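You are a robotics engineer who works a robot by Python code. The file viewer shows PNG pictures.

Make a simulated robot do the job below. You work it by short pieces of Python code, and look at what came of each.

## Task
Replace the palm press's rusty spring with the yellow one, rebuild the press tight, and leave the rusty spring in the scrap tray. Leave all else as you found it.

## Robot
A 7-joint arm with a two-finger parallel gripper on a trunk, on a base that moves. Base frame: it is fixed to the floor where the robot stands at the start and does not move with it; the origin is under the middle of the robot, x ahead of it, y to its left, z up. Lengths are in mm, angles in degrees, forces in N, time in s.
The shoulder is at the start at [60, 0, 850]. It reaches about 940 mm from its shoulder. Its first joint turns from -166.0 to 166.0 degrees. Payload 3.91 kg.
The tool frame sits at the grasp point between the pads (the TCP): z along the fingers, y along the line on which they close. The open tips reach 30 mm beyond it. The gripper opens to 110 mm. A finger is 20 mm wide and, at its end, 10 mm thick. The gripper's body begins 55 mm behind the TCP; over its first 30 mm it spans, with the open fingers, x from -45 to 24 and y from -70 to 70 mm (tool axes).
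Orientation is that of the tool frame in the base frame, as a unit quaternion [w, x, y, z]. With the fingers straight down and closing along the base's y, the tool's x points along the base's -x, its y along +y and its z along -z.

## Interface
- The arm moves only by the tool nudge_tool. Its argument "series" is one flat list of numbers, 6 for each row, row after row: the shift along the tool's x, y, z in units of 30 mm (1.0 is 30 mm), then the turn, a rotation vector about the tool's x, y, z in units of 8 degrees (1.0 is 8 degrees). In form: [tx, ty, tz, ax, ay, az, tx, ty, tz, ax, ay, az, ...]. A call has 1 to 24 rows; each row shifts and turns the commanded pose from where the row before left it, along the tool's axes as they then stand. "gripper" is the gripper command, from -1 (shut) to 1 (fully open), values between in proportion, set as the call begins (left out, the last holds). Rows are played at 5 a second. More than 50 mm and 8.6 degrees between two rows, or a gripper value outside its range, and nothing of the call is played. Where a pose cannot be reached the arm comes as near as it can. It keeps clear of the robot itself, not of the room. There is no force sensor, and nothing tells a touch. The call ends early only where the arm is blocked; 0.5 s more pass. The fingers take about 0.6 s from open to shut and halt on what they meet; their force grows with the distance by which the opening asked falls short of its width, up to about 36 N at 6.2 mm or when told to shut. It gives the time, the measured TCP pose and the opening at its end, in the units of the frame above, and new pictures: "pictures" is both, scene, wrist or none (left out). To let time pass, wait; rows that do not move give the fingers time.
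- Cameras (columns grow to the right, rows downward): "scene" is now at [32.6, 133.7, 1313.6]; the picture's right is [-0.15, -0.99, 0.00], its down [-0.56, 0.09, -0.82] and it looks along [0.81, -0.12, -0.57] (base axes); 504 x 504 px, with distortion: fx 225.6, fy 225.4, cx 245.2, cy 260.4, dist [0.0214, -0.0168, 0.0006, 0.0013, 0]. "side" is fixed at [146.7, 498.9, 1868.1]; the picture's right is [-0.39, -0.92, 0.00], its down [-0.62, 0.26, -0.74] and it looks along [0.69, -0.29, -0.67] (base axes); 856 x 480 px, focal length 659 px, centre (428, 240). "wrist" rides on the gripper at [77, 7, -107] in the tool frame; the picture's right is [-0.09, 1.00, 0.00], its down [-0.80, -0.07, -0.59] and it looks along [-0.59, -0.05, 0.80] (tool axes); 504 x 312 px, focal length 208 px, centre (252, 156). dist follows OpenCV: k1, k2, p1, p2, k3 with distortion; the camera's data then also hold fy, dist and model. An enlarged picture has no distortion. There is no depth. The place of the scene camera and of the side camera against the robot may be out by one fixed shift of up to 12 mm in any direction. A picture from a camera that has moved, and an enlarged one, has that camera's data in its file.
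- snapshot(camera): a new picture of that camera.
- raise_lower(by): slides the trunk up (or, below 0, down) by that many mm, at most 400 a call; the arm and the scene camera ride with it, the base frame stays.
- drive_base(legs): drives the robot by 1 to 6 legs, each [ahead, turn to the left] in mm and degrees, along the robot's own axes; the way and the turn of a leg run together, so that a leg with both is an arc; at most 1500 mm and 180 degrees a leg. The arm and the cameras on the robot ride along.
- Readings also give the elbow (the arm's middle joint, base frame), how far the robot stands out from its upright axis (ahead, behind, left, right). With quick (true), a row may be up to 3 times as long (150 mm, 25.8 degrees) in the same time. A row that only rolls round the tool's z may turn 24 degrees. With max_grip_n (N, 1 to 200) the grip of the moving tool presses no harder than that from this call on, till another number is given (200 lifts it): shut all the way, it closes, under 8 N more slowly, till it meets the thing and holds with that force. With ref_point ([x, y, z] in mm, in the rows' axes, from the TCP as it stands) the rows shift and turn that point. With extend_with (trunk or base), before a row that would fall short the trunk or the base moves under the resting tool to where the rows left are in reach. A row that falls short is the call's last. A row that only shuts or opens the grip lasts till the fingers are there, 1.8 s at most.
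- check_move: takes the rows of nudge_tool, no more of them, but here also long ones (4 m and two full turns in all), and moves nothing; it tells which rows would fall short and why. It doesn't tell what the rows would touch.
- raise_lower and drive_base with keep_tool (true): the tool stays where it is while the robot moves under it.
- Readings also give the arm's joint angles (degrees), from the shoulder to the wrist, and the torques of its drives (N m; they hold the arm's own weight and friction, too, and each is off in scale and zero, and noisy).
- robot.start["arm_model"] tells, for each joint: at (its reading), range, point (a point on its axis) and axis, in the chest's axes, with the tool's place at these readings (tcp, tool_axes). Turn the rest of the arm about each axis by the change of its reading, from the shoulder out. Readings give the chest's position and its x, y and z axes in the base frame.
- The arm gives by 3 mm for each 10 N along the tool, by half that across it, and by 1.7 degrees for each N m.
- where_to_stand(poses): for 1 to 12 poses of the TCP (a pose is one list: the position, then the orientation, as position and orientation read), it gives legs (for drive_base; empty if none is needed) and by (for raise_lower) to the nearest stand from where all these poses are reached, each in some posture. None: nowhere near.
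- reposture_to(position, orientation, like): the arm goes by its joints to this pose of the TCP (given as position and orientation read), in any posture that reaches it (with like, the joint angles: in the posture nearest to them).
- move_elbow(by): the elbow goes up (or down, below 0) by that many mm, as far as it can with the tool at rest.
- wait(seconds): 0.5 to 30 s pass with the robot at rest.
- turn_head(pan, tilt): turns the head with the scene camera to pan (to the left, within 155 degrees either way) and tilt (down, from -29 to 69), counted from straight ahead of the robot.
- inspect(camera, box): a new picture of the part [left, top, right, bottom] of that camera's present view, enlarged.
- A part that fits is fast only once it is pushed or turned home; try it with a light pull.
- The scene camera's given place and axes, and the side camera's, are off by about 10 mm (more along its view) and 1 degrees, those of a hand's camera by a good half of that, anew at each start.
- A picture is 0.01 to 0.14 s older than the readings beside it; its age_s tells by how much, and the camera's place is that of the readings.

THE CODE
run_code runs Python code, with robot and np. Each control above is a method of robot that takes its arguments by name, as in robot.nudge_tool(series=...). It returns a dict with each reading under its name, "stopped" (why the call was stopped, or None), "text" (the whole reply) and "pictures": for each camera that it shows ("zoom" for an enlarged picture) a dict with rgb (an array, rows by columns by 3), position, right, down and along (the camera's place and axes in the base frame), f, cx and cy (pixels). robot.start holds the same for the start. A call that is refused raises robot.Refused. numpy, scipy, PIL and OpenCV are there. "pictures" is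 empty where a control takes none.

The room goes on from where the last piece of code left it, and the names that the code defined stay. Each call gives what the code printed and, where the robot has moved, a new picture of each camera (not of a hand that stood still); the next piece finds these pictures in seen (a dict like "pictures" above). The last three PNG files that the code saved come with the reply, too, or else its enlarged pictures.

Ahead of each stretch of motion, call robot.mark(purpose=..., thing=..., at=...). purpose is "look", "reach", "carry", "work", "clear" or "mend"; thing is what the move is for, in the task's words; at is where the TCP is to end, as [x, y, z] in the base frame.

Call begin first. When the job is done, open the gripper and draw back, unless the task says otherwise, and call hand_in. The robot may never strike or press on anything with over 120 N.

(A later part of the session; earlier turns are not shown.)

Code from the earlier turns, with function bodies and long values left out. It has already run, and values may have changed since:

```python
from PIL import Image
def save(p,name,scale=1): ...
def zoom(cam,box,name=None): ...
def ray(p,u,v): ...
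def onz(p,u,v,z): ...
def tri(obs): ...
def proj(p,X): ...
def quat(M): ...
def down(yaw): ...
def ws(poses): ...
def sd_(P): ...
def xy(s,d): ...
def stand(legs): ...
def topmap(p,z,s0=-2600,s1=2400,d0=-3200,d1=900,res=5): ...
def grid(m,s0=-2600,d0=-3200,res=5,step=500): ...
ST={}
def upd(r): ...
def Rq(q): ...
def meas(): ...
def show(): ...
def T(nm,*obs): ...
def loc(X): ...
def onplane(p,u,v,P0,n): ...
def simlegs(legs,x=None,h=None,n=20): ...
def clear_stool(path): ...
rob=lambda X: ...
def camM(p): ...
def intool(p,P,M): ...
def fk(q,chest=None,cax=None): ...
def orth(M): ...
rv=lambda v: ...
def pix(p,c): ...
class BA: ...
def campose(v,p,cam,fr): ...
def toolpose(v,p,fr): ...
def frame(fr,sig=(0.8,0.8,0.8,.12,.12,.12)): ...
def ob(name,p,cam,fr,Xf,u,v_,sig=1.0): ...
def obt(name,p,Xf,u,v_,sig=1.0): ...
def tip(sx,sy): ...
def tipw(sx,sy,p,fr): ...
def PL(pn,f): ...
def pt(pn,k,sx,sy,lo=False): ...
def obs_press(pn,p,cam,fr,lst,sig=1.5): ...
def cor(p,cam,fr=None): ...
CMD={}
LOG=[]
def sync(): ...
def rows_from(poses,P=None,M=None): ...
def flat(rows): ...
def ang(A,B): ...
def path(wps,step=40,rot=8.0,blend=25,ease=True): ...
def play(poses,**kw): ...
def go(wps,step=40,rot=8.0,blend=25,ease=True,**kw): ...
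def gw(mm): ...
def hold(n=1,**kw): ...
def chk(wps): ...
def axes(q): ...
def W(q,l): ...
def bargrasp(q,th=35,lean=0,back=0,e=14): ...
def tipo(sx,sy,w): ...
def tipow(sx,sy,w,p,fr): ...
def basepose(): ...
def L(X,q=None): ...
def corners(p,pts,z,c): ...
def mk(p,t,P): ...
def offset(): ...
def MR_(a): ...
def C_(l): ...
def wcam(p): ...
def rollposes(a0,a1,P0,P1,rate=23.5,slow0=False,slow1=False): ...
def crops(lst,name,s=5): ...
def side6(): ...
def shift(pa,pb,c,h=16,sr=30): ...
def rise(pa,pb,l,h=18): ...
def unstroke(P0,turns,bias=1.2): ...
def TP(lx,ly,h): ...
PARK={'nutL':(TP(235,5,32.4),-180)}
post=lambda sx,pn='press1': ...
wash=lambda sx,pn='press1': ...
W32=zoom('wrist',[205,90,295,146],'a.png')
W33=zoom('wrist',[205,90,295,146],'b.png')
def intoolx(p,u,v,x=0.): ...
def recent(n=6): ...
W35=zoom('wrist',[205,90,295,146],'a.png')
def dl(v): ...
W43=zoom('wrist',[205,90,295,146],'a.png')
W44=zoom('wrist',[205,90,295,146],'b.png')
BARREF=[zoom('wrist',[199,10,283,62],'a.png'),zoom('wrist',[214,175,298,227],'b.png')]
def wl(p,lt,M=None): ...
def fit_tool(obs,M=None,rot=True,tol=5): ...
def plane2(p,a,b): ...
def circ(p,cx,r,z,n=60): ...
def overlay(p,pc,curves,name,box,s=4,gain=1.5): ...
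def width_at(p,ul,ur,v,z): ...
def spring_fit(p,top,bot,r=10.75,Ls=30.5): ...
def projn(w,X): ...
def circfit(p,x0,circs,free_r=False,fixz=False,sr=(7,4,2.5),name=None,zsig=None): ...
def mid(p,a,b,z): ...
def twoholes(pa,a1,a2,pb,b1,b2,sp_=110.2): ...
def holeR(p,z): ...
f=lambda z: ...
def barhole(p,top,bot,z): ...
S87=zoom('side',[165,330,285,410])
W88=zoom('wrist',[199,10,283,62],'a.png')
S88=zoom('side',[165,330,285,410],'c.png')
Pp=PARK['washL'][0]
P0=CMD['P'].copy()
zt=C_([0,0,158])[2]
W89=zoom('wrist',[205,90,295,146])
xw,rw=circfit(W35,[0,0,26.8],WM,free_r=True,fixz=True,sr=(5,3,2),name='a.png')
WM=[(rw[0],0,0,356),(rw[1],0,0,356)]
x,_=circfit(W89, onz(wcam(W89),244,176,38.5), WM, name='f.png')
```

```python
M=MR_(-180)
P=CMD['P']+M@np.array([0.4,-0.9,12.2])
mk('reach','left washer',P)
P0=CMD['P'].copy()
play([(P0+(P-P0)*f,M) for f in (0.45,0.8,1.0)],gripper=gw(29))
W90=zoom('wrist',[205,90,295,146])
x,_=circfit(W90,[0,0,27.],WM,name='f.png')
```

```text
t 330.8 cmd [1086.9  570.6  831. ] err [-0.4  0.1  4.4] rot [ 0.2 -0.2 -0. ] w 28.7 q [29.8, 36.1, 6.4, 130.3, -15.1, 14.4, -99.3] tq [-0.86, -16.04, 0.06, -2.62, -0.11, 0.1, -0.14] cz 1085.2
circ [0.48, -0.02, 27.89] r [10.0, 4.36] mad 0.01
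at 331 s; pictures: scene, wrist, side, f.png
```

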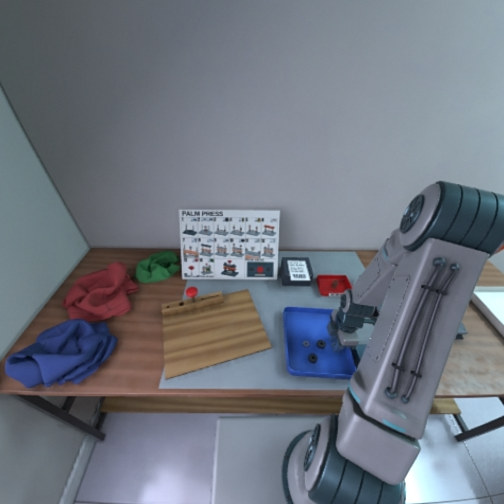

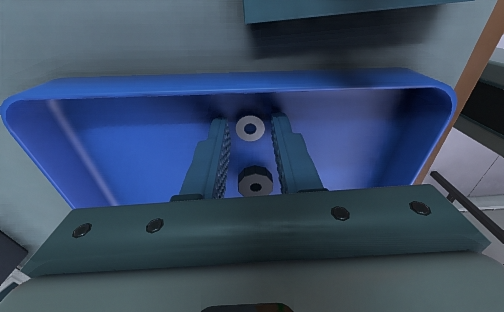

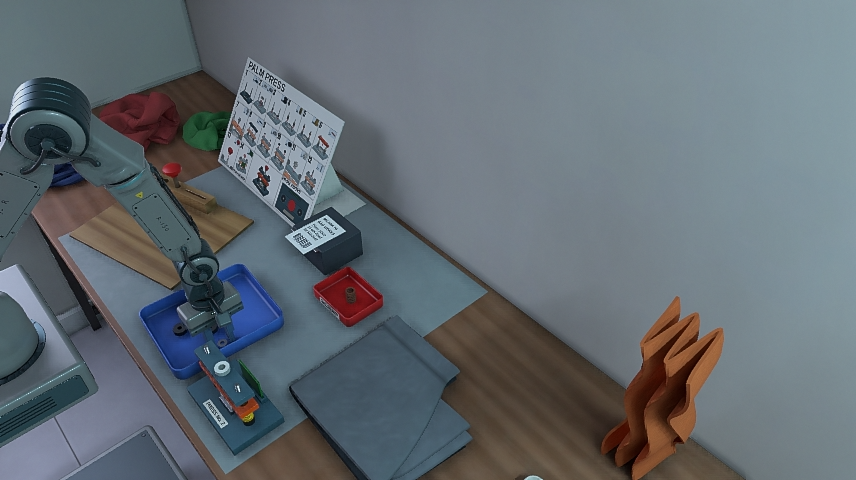

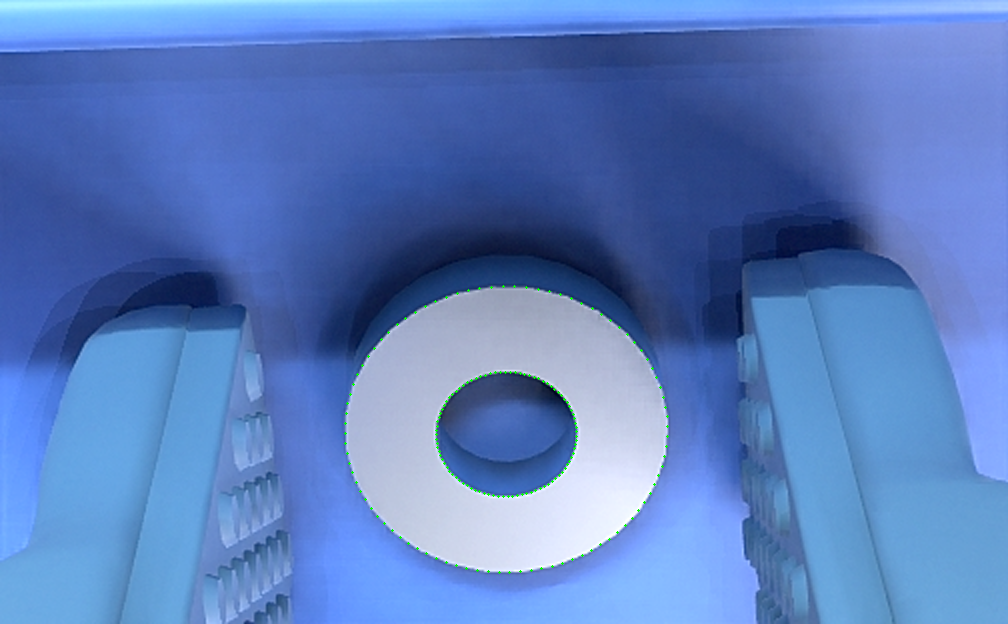

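```python
P=CMD['P']+M@np.array([0.2,0,1.4])
play([(P,M)])
hold(1,gripper=-1)
W91=zoom('wrist',[205,90,295,146])
xw,_=circfit(W91,[0,0,27.],WM,name='f.png')
for nm in ('W32','W33','W35','W43','W44'):
    p=globals()[nm]; print(nm,p['rgb'].shape,p['f'],p['cx'],p['cy'])
Image.fromarray(np.vstack([W32['rgb'],W33['rgb']]) if W32['rgb'].shape[1]==W33['rgb'].shape[1] else W32['rgb']).save('a.png')
```

```text
t 331.3 cmd [1086.8  570.6  829.6] err [ 0.3 -0.3  4.4] rot [ 0.2 -0.2 -0. ] w 28.7 q [29.7, 36.3, 6.4, 130.2, -15.1, 14.2, -99.3] tq [-0.73, -15.81, 0.08, -2.59, -0.16, -0.09, -0.04] cz 1085.2
t 331.9 cmd [1086.8  570.6  829.6] err [ 0.4 -0.4  4.4] rot [ 0.2 -0.2 -0. ] w 18.8 q [29.7, 36.2, 6.3, 130.2, -15.1, 14.2, -99.2] tq [0.11, -16.53, 0.48, -2.33, -0.17, 0.06, -0.16] cz 1085.2
circ [0.4, 0.01, 26.68] r [10.0, 4.36] mad 0.02
W32 (312, 504, 3) 1156.1 263.1 367.7
W33 (312, 504, 3) 1156.1 263.1 367.7
W35 (312, 504, 3) 1156.1 263.1 367.7
W43 (312, 504, 3) 1156.1 263.1 367.7
W44 (312, 504, 3) 1156.1 263.1 367.7
at 332 s; pictures: scene, wrist, side, f.png, a.png
```

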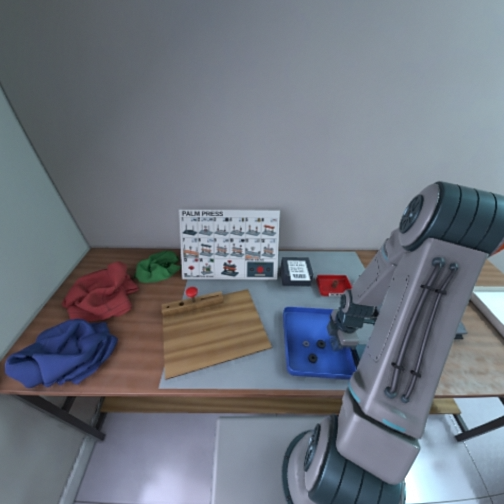

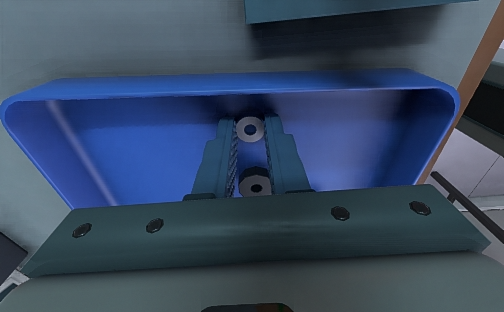

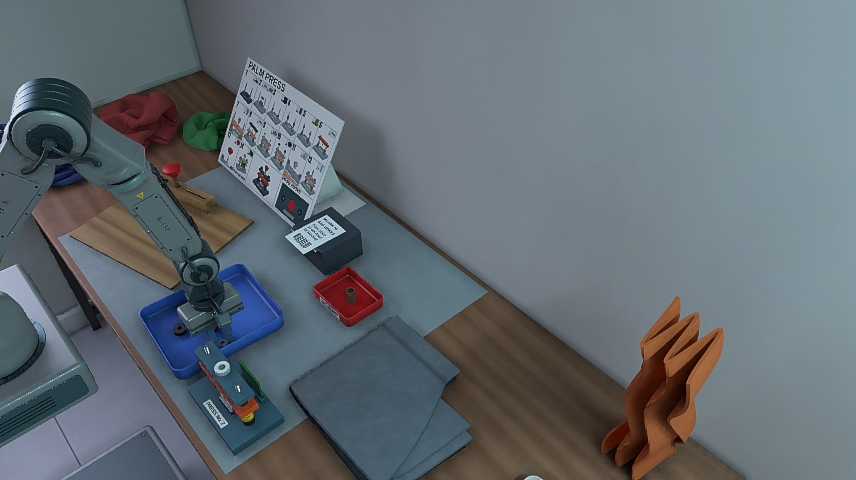

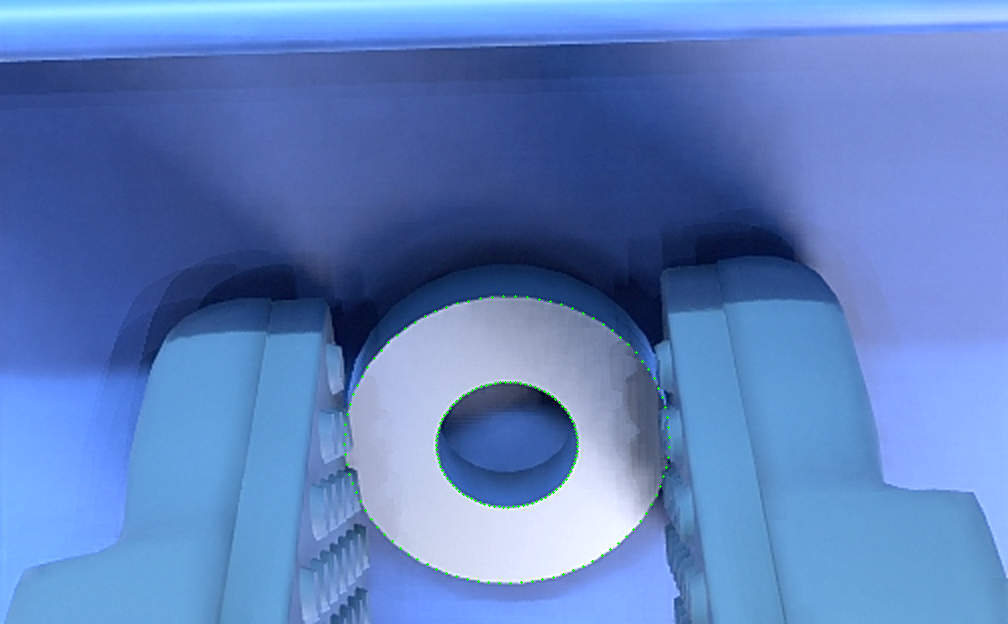

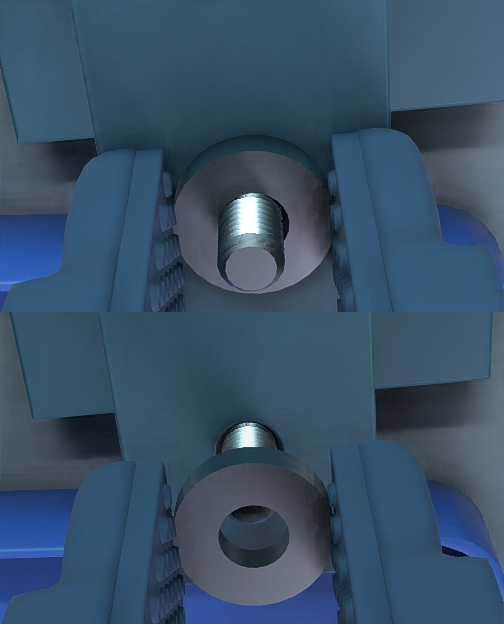

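```python
xt,rt=circfit(W32,onz(wcam(W32),251,269,15.6),[(3.1,0,0,356)],free_r=True,fixz=True)
RT=rt[0]
Ph=C_([55.1,0,174.5])
mk('carry','left washer',C_([55.1,0,130]))
P0=CMD['P'].copy()
go([(np.r_[P0[:2],950],M),(np.r_[(P0[:2]+Ph[:2])/2,Ph[2]+4],M),(Ph,M)],step=36,blend=35)
W92=zoom('wrist',[205,80,295,136],'w.png')
```

```text
circ [0.56, -0.37, 15.6] r [2.96] mad 0.15
t 333.9 cmd [978.2 592.5 989. ] err [-0.4 -0.2  4.8] rot [ 0.2 -0.2 -0. ] w 18.8 q [52.8, 13.8, 13.0, 127.1, -4.7, 39.5, -125.9] tq [-1.0, -12.12, 0.42, -5.61, -0.13, -0.07, -0.11] cz 1085.2
at 334 s; pictures: scene, wrist, side, w.png
```

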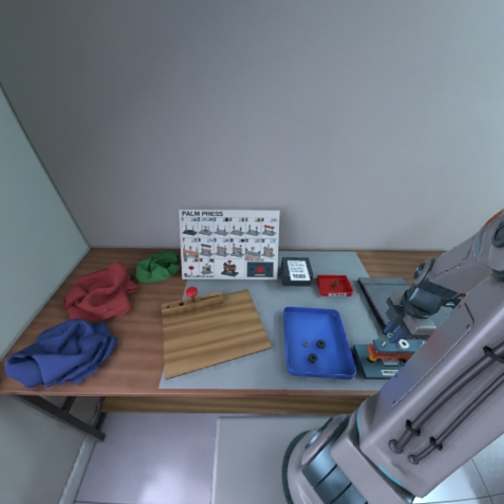

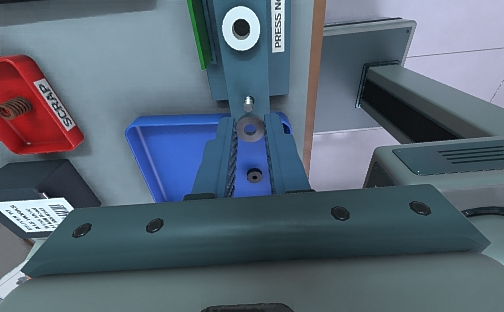

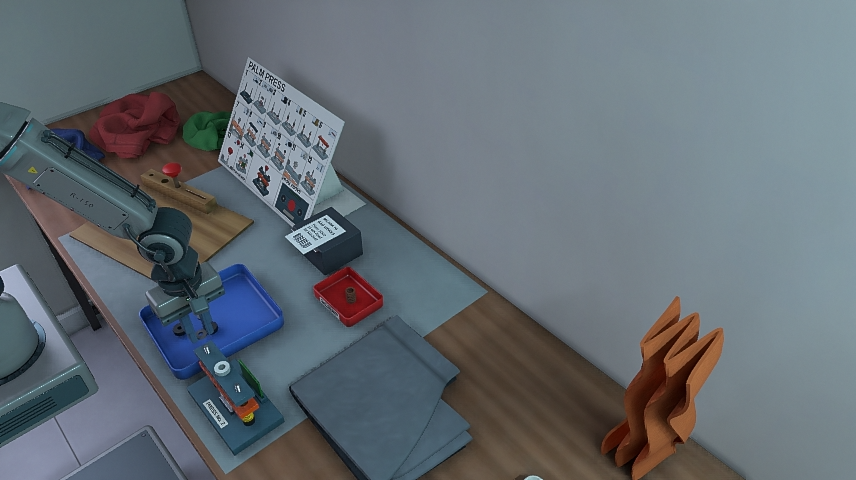

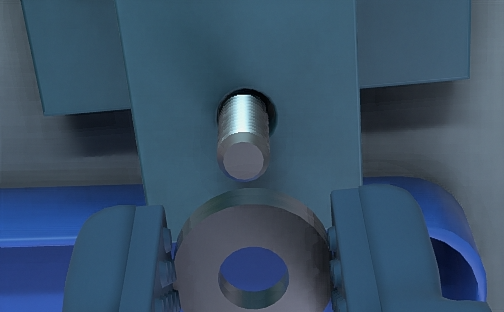

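```python
def toolP(p):
    # measured TCP from a wrist picture's camera data
    w=wcam(p)
    return np.array(p['position'])
for nm in ('W32','W33','W92'):
    print(nm,np.round(globals()[nm]['position'],2))
Wb=zoom('wrist',[195,0,290,59],'b.png')
xb,rb=circfit(Wb,onz(wcam(Wb),245,152,67),[(13.5,0,0,356),(6.4,0,0,356)],name='b.png')
x32,_=circfit(W32,[0,0,26.7],[(10.0,0,-70,70),(10.0,0,130,230)])
for z in (59,60,61,62):
    circfit(W92,onz(wcam(W92),243,160,z),[(RT,0,0,356)],fixz=True,sr=(4,2.5),name='f.png')
circfit(W92,onz(wcam(W92),243,160,60),[(RT,0,0,356)],sr=(4,2.5))
```

```text
W32 [ 903.5  574.6 1055.1]
W33 [ 903.   572.8 1075.3]
W92 [ 902.7  574.7 1101.2]
circ [55.97, -1.01, 74.02] r [13.5, 6.4] mad 0.88
circ [0.13, 0.01, 26.6] r [10.0, 10.0] mad 0.23
circ [2.01, -1.02, 59.0] r [2.96] mad 0.49
circ [1.59, -1.06, 60.0] r [2.96] mad 0.25
circ [1.17, -1.1, 61.0] r [2.96] mad 0.21
circ [0.75, -1.14, 62.0] r [2.96] mad 0.02
circ [0.98, -1.12, 61.45] r [2.96] mad 0.22
at 334 s; pictures: b.png, f.png
```

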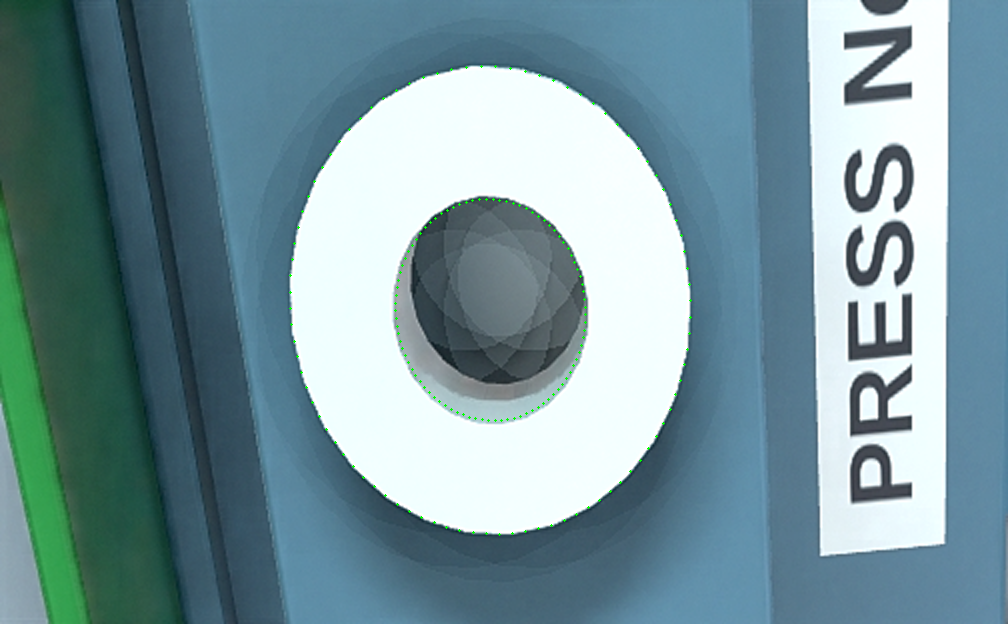

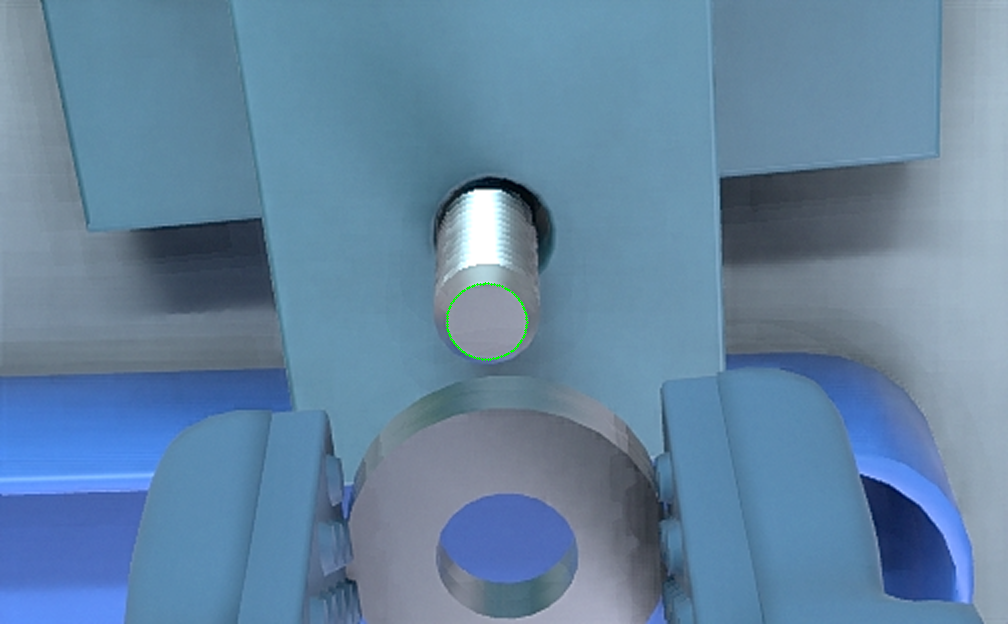

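```python
P0=CMD['P'].copy()
P=P0+M@np.array([0.3,-0.9,27.3])
play([(P0+(P-P0)*f,M) for f in (0.35,0.7,0.92,1.0)])
W93=zoom('wrist',[205,90,295,146])
Image.fromarray(np.vstack([W93['rgb'],W33['rgb']])).resize((1008,1248),Image.BICUBIC).save('a.png')
print(np.round(W93['position'],2))
```

```text
t 335.1 cmd [978.3 591.5 961.7] err [ 1.2 -0.7  5.4] rot [ 0.2 -0.2 -0. ] w 18.8 q [51.9, 17.5, 12.3, 128.2, -6.3, 34.9, -124.4] tq [-0.3, -13.83, -0.05, -4.5, -0.18, -0.04, -0.14] cz 1085.2
[ 901.5  571.5 1073.8]
at 335 s; pictures: scene, wrist, side, a.png
```

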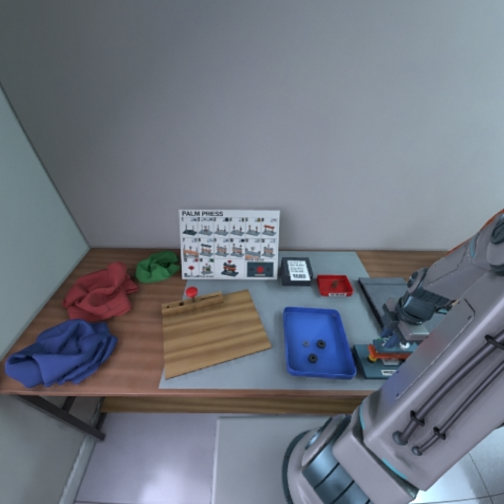

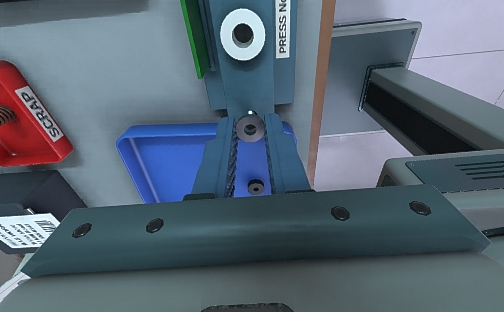

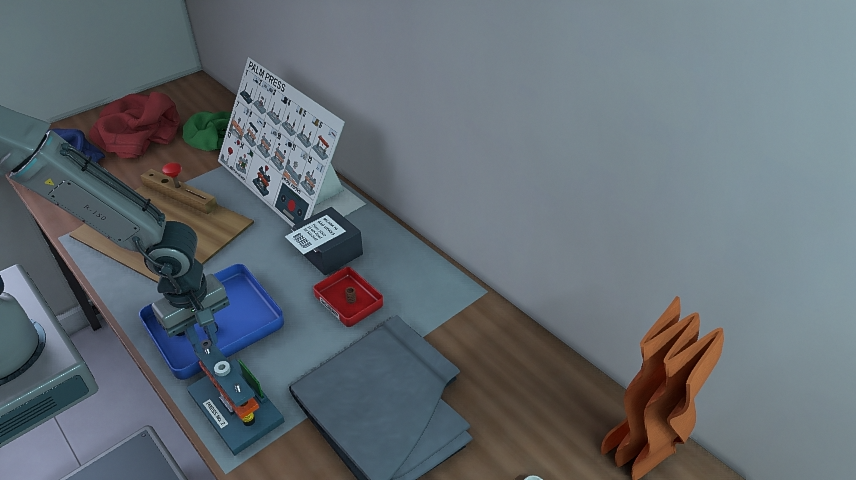

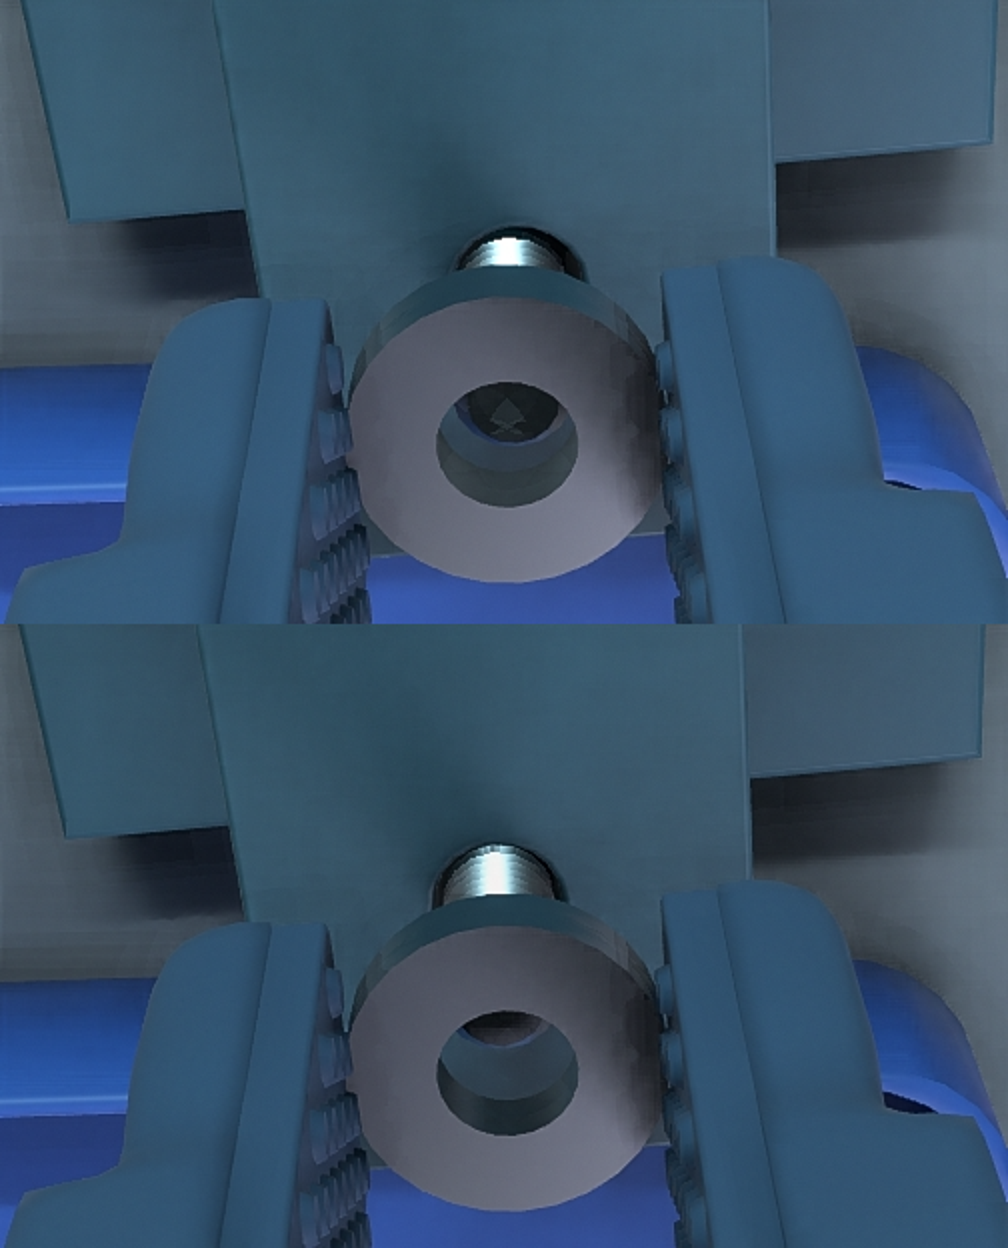

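```python
def tipfit(p,x0,z,name=None):
    return circfit(p,[x0[0],x0[1],z],[(RT+0.2,0,125,235)],fixz=True,sr=(5,3,2),name=name)[0]
e=onz(wcam(W93),254,220.5,34.3); print(e)
t=tipfit(W93,e[:2]+[3.2,0],34.3,'f.png')
e=onz(wcam(W33),251,(1047-624)/2,35.8); print(e)
t=tipfit(W33,e[:2]+[3.2,0],35.8)
circfit(W93,[0,0,26.7],WM)
```

```text
[-3.5 -0.2 34.3]
circ [-0.41, 0.36, 34.3] r [3.16] mad 0.24
[-3.  -0.5 35.8]
circ [0.44, -0.38, 35.8] r [3.16] mad 0.19
circ [0.4, 0.01, 26.7] r [10.0, 4.36] mad 0.24
at 335 s; pictures: f.png
```

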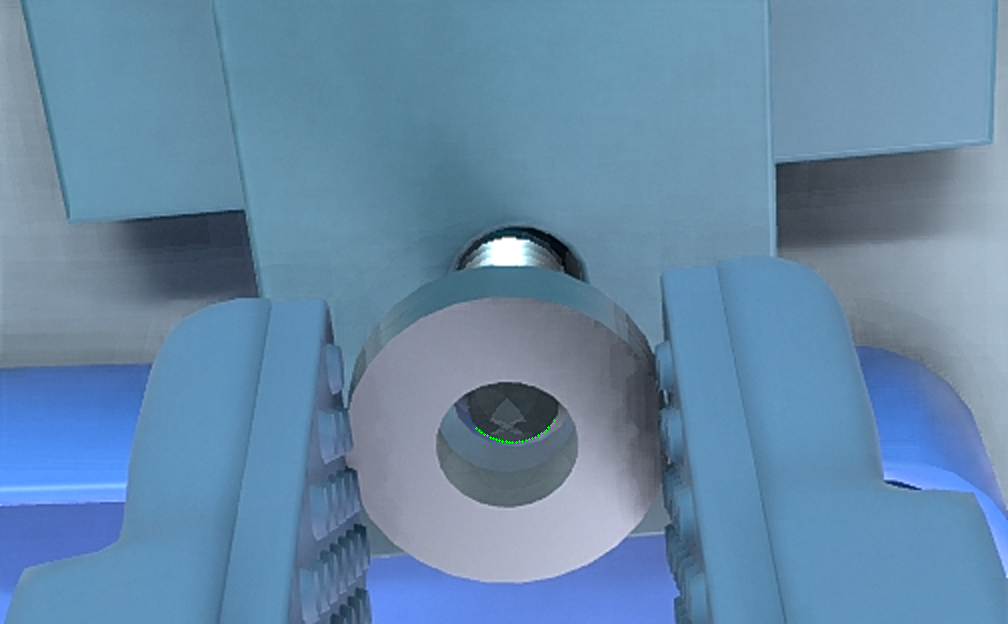

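```python
P0=CMD['P'].copy()
P1=P0+M@np.array([-0.55,0.25,0])
play([(P1-[0,0,d],M) for d in (2,4.5,7.5,12,16,18.5)])
W94=zoom('wrist',[205,90,295,146])
circfit(W94,[0,0,26.7],[(10.0,0,-70,70),(10.0,0,130,230)])
print(np.round(W94['position'],2))
Image.fromarray(np.vstack([W94['rgb'],W32['rgb']])).resize((1008,1248),Image.BICUBIC).save('a.png')
```

```text
t 336.7 cmd [978.7 591.9 943.2] err [ 0.4 -0.7  4.6] rot [ 0.1 -0.1 -0. ] w 18.8 q [51.3, 19.7, 11.7, 129.0, -7.4, 31.9, -123.4] tq [-0.01, -12.62, 0.07, -4.34, -0.15, 0.09, -0.14] cz 1085.3
circ [0.46, 0.02, 26.58] r [10.0, 10.0] mad 0.23
[ 902.8  573.6 1055.7]
at 337 s; pictures: scene, wrist, side, a.png
```

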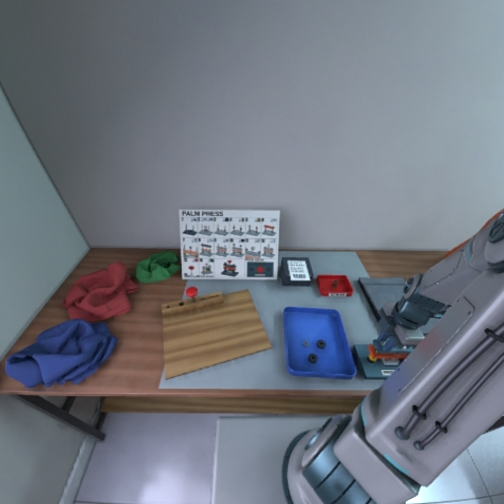

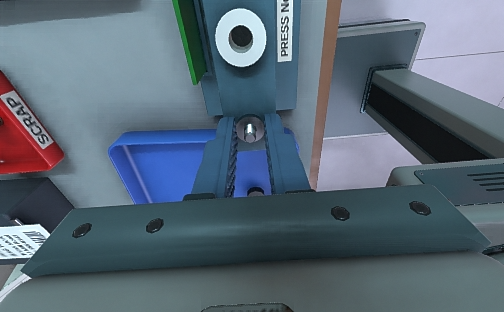

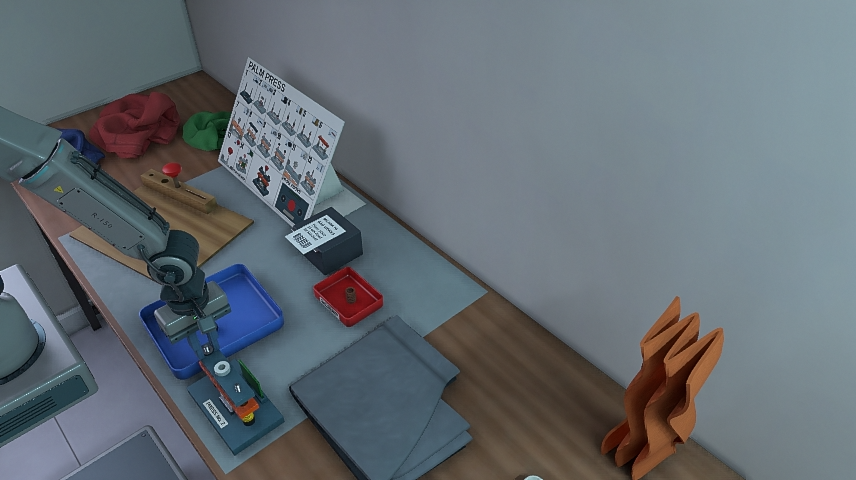

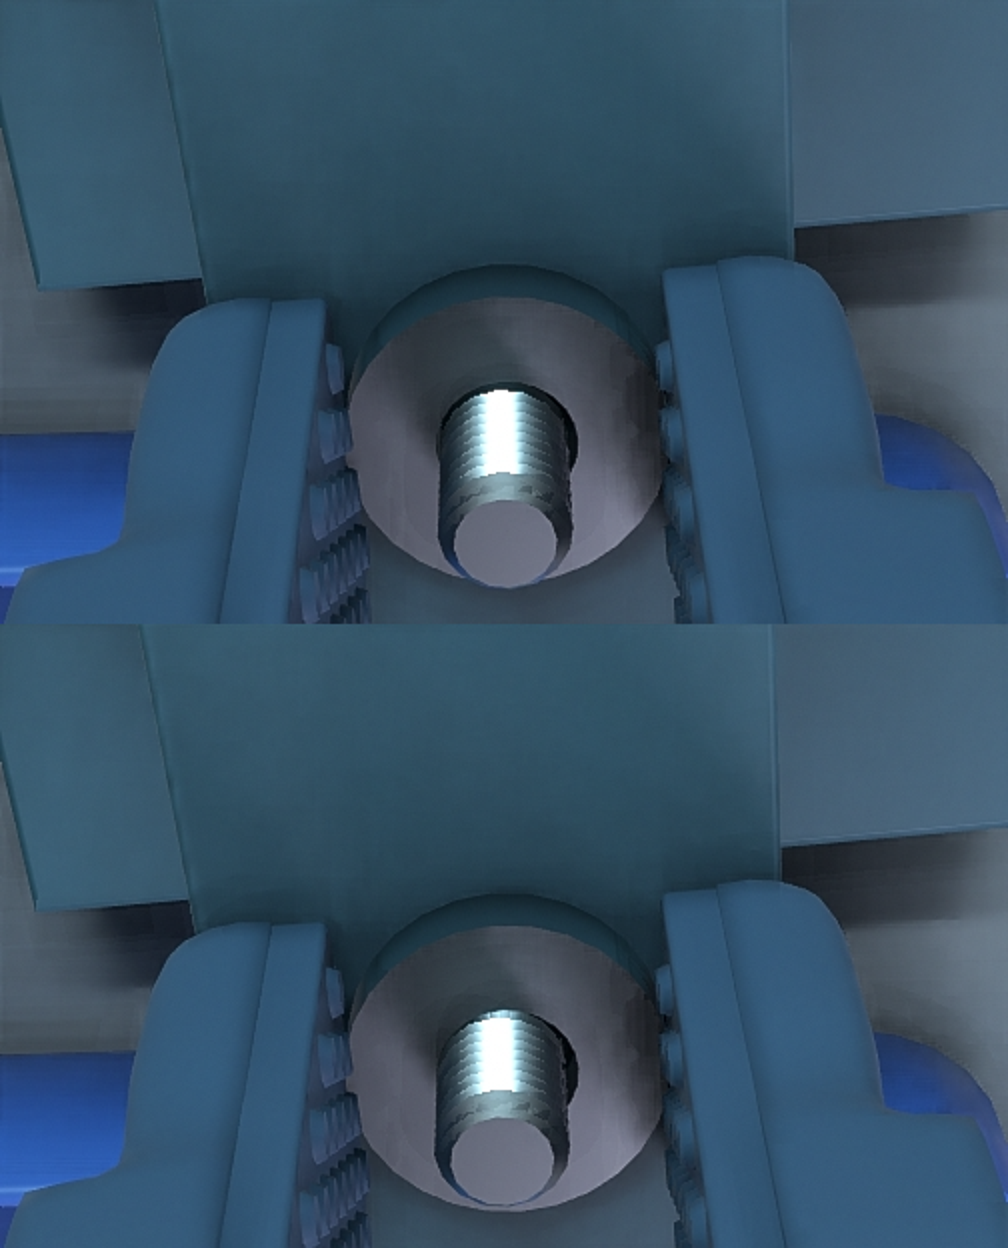

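```python
SEAT_L=CMD['P'].copy()
P0=CMD['P'].copy()
mk('clear','left washer',P0+[0,0,35])
hold(1,gripper=gw(29))
Pw=PARK['washR'][0]
mk('reach','right washer',Pw)
go([(P0+[0,0,36],M),(np.r_[P0[:2]+(Pw[:2]-P0[:2])*0.5,P0[2]+20],M),(np.r_[Pw[:2],900],M),(Pw+[0,0,11],M)],step=40,blend=30)
W95=zoom('wrist',[205,90,295,146])
x,_=circfit(W95,[0,0,39.],WM,name='f.png',sr=(12,7,4,2.5))
```

```text
t 337.3 cmd [978.7 591.9 943.2] err [ 0.2 -0.6  4.7] rot [ 0.1 -0.1 -0. ] w 29.1 q [51.3, 19.7, 11.6, 129.0, -7.4, 31.8, -123.3] tq [-0.33, -12.66, 0.98, -3.83, 0.05, -0.02, -0.25] cz 1085.2
t 339.7 cmd [1178.2  600.1  842. ] err [-0.  -1.6  3.3] rot [ 0.1 -0.1 -0. ] w 29.0 q [16.1, 32.9, 7.5, 134.8, -18.1, 13.2, -81.5] tq [0.17, -16.32, 0.84, -2.29, -0.14, -0.03, -0.2] cz 1085.2
circ [0.48, -0.37, 38.82] r [10.0, 4.36] mad 0.02
at 340 s; pictures: scene, wrist, side, f.png
```

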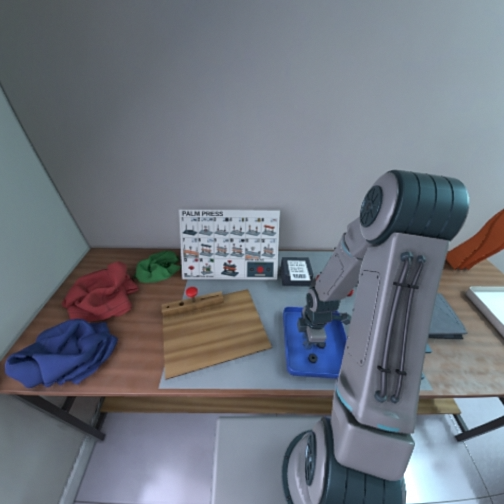

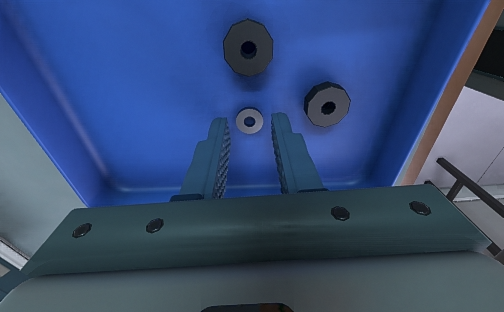

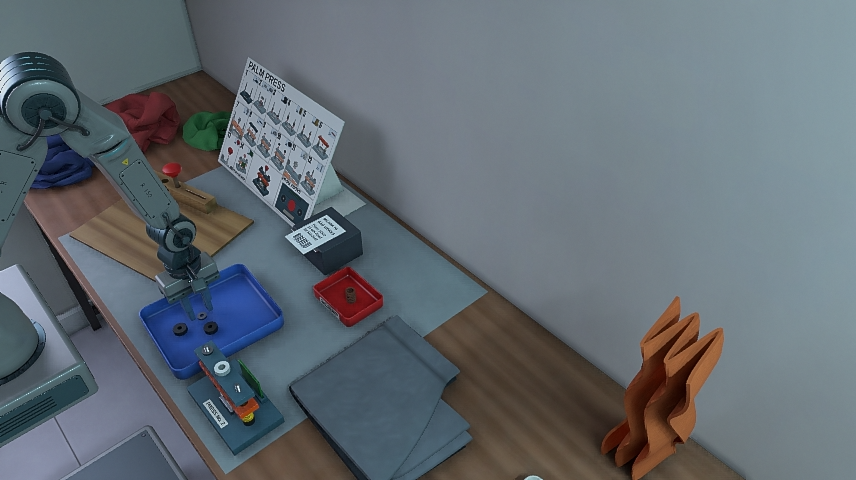

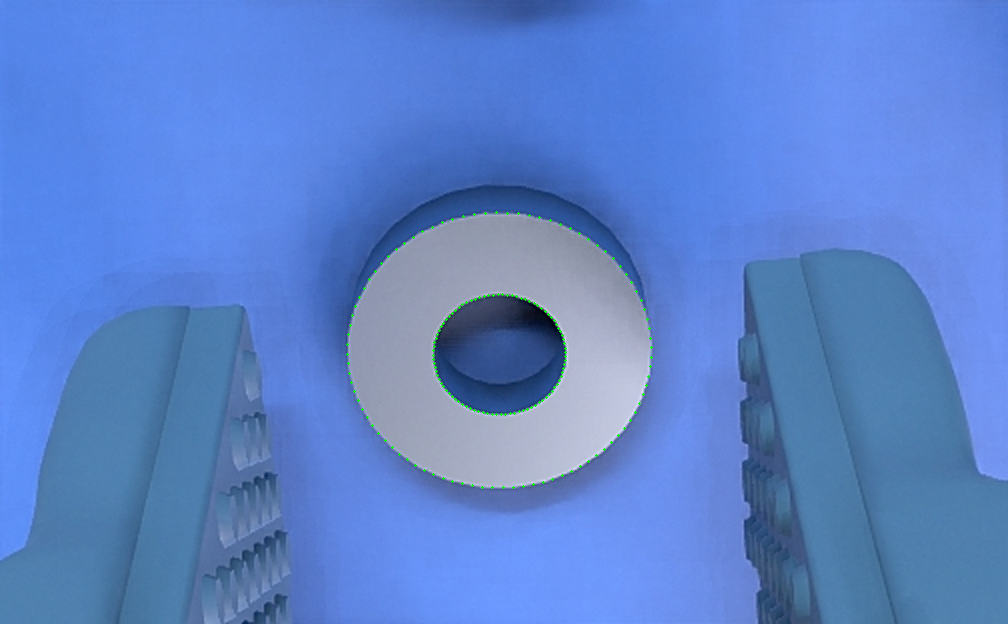

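```python
NZ_R=zoom('wrist',[200,10,300,85]); NZ_L=zoom('wrist',[280,70,380,135]); NZ_P=(CMD['P'].copy(),LOG[-1][3].copy())
P0=CMD['P'].copy(); P=P0+M@np.array([0.4,-0.3,12.8])
play([(P0+(P-P0)*f,M) for f in (0.45,0.8,1.0)])
W96=zoom('wrist',[205,90,295,146])
x,_=circfit(W96,[0,0,27.],WM)
assert abs(x[2]-26.8)<0.7 and abs(x[0])<1.5,'adjust'
hold(1,gripper=-1)
W97=zoom('wrist',[205,90,295,146])
xw,_=circfit(W97,[0,0,27.],WM,name='f.png')
assert 18<ST['width']<19.6
Ph=C_([-55.1,0,174.0])+M@np.array([0,-0.8,0])
mk('carry','right washer',C_([-55.1,0,130]))
P0=CMD['P'].copy()
go([(np.r_[P0[:2],905],M),(np.r_[P0[:2]+(Ph[:2]-P0[:2])*0.42,Ph[2]+3],M),(Ph,M)],step=40,blend=35)
W98=zoom('wrist',[205,80,295,136],'w.png')
print(np.round(W98['position'],2),np.round(W43['position'],2),np.round(W44['position'],2))
```

```text
t 340.7 cmd [1177.9  599.7  829.2] err [ 0.5 -0.9  5.4] rot [ 0.1 -0.1 -0. ] w 28.6 q [15.0, 35.0, 6.3, 134.5, -18.7, 11.3, -80.8] tq [-0.18, -15.75, 0.44, -1.76, -0.01, 0.31, -0.18] cz 1085.3
circ [0.71, -0.26, 26.71] r [10.0, 4.36] mad 0.02
t 341.3 cmd [1177.9  599.7  829.2] err [ 0.5 -0.8  5.4] rot [ 0.1 -0.1 -0. ] w 19.2 q [15.0, 35.0, 6.3, 134.5, -18.7, 11.3, -80.8] tq [-0.31, -14.98, 0.51, -2.11, -0.04, 0.01, -0.2] cz 1085.2
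circ [0.64, 0.0, 26.74] r [10.0, 4.36] mad 0.01
t 344.2 cmd [874.3 555.9 988.5] err [-2.2  0.5  4.4] rot [ 0.1 -0.1 -0. ] w 19.2 q [59.1, 23.3, 8.9, 112.1, -4.9, 45.0, -136.8] tq [-0.77, -17.05, 1.04, -5.71, -0.18, 0.0, -0.14] cz 1085.7
[ 797.3  537.3 1101.1] [ 799.7  536.9 1055.7] [ 798.5  537.9 1077.5]
at 344 s; pictures: scene, wrist, side, f.png, w.png
```

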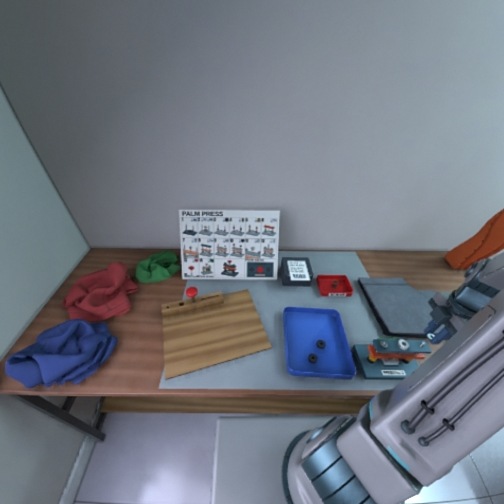

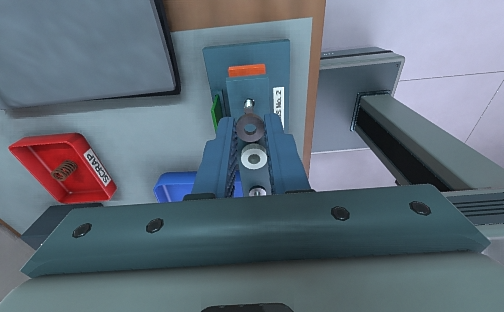

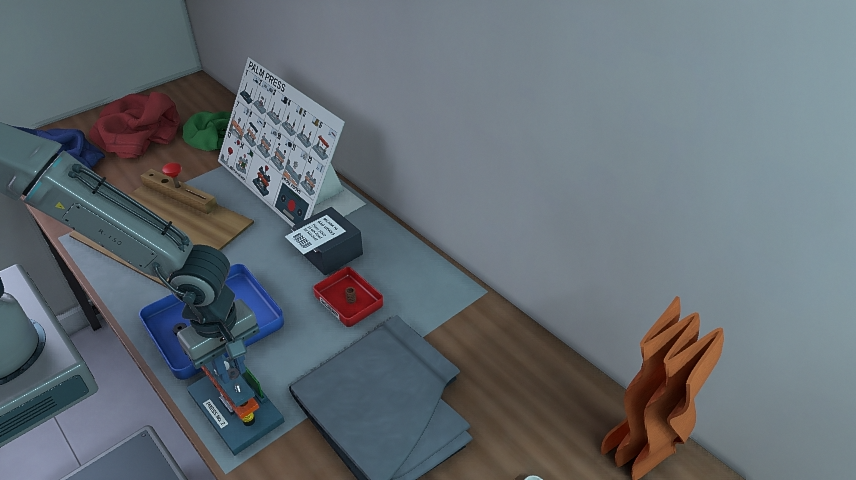

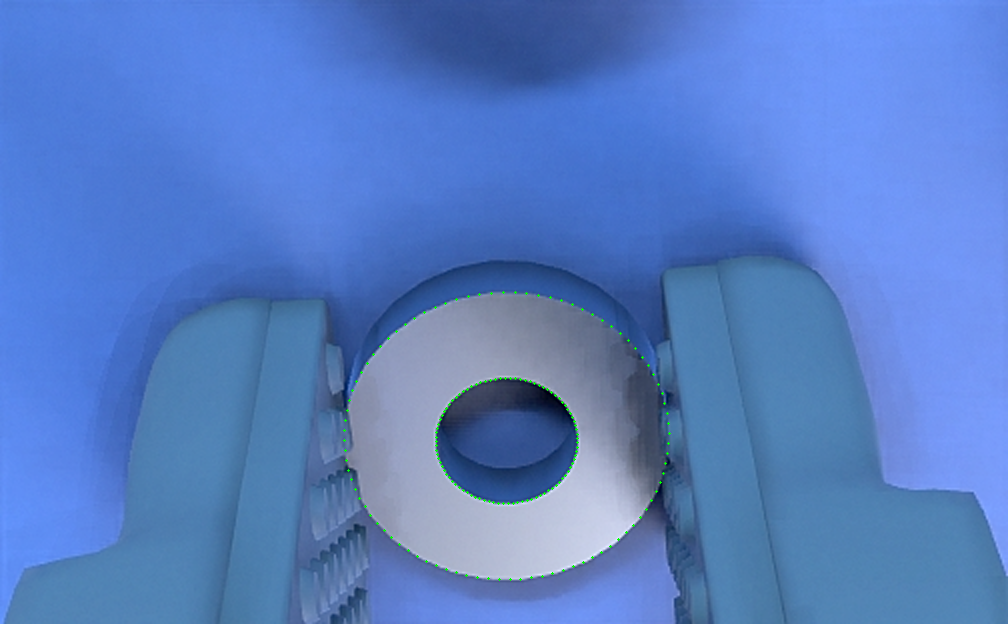

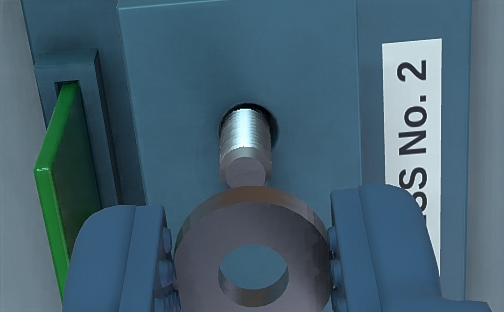

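```python
zt=61.2
t,_=circfit(W98,onz(wcam(W98),245,173,zt),[(RT,0,-110,110)],fixz=True,sr=(4,2.5),name='f.png')
d=t[:2]-xw[:2]; print(d)
assert np.abs(d).max()<3.5
P0=CMD['P'].copy()
P=P0+M@np.array([d[0]*0.45,d[1]*0.7,27.0])
play([(P0+(P-P0)*f,M) for f in (0.35,0.7,0.92,1.0)])
W99=zoom('wrist',[205,90,295,146])
z=zt-(W98['position'][2]-W99['position'][2]); print(z)
Image.fromarray(np.vstack([W99['rgb'],W44['rgb']])).resize((1008,1248),Image.BICUBIC).save('a.png')
```

```text
circ [-1.22, -1.0, 61.2] r [2.96] mad 0.01
[-1.9 -1. ]
t 345.2 cmd [875.3 555.5 961.5] err [-0.7 -0.2  4.4] rot [ 0.1 -0.1 -0. ] w 19.2 q [58.5, 25.9, 8.5, 113.5, -5.7, 40.9, -135.8] tq [-0.46, -17.01, 1.05, -5.43, -0.13, 0.04, -0.17] cz 1085.7
33.30000000000014
at 345 s; pictures: scene, wrist, side, f.png, a.png
```

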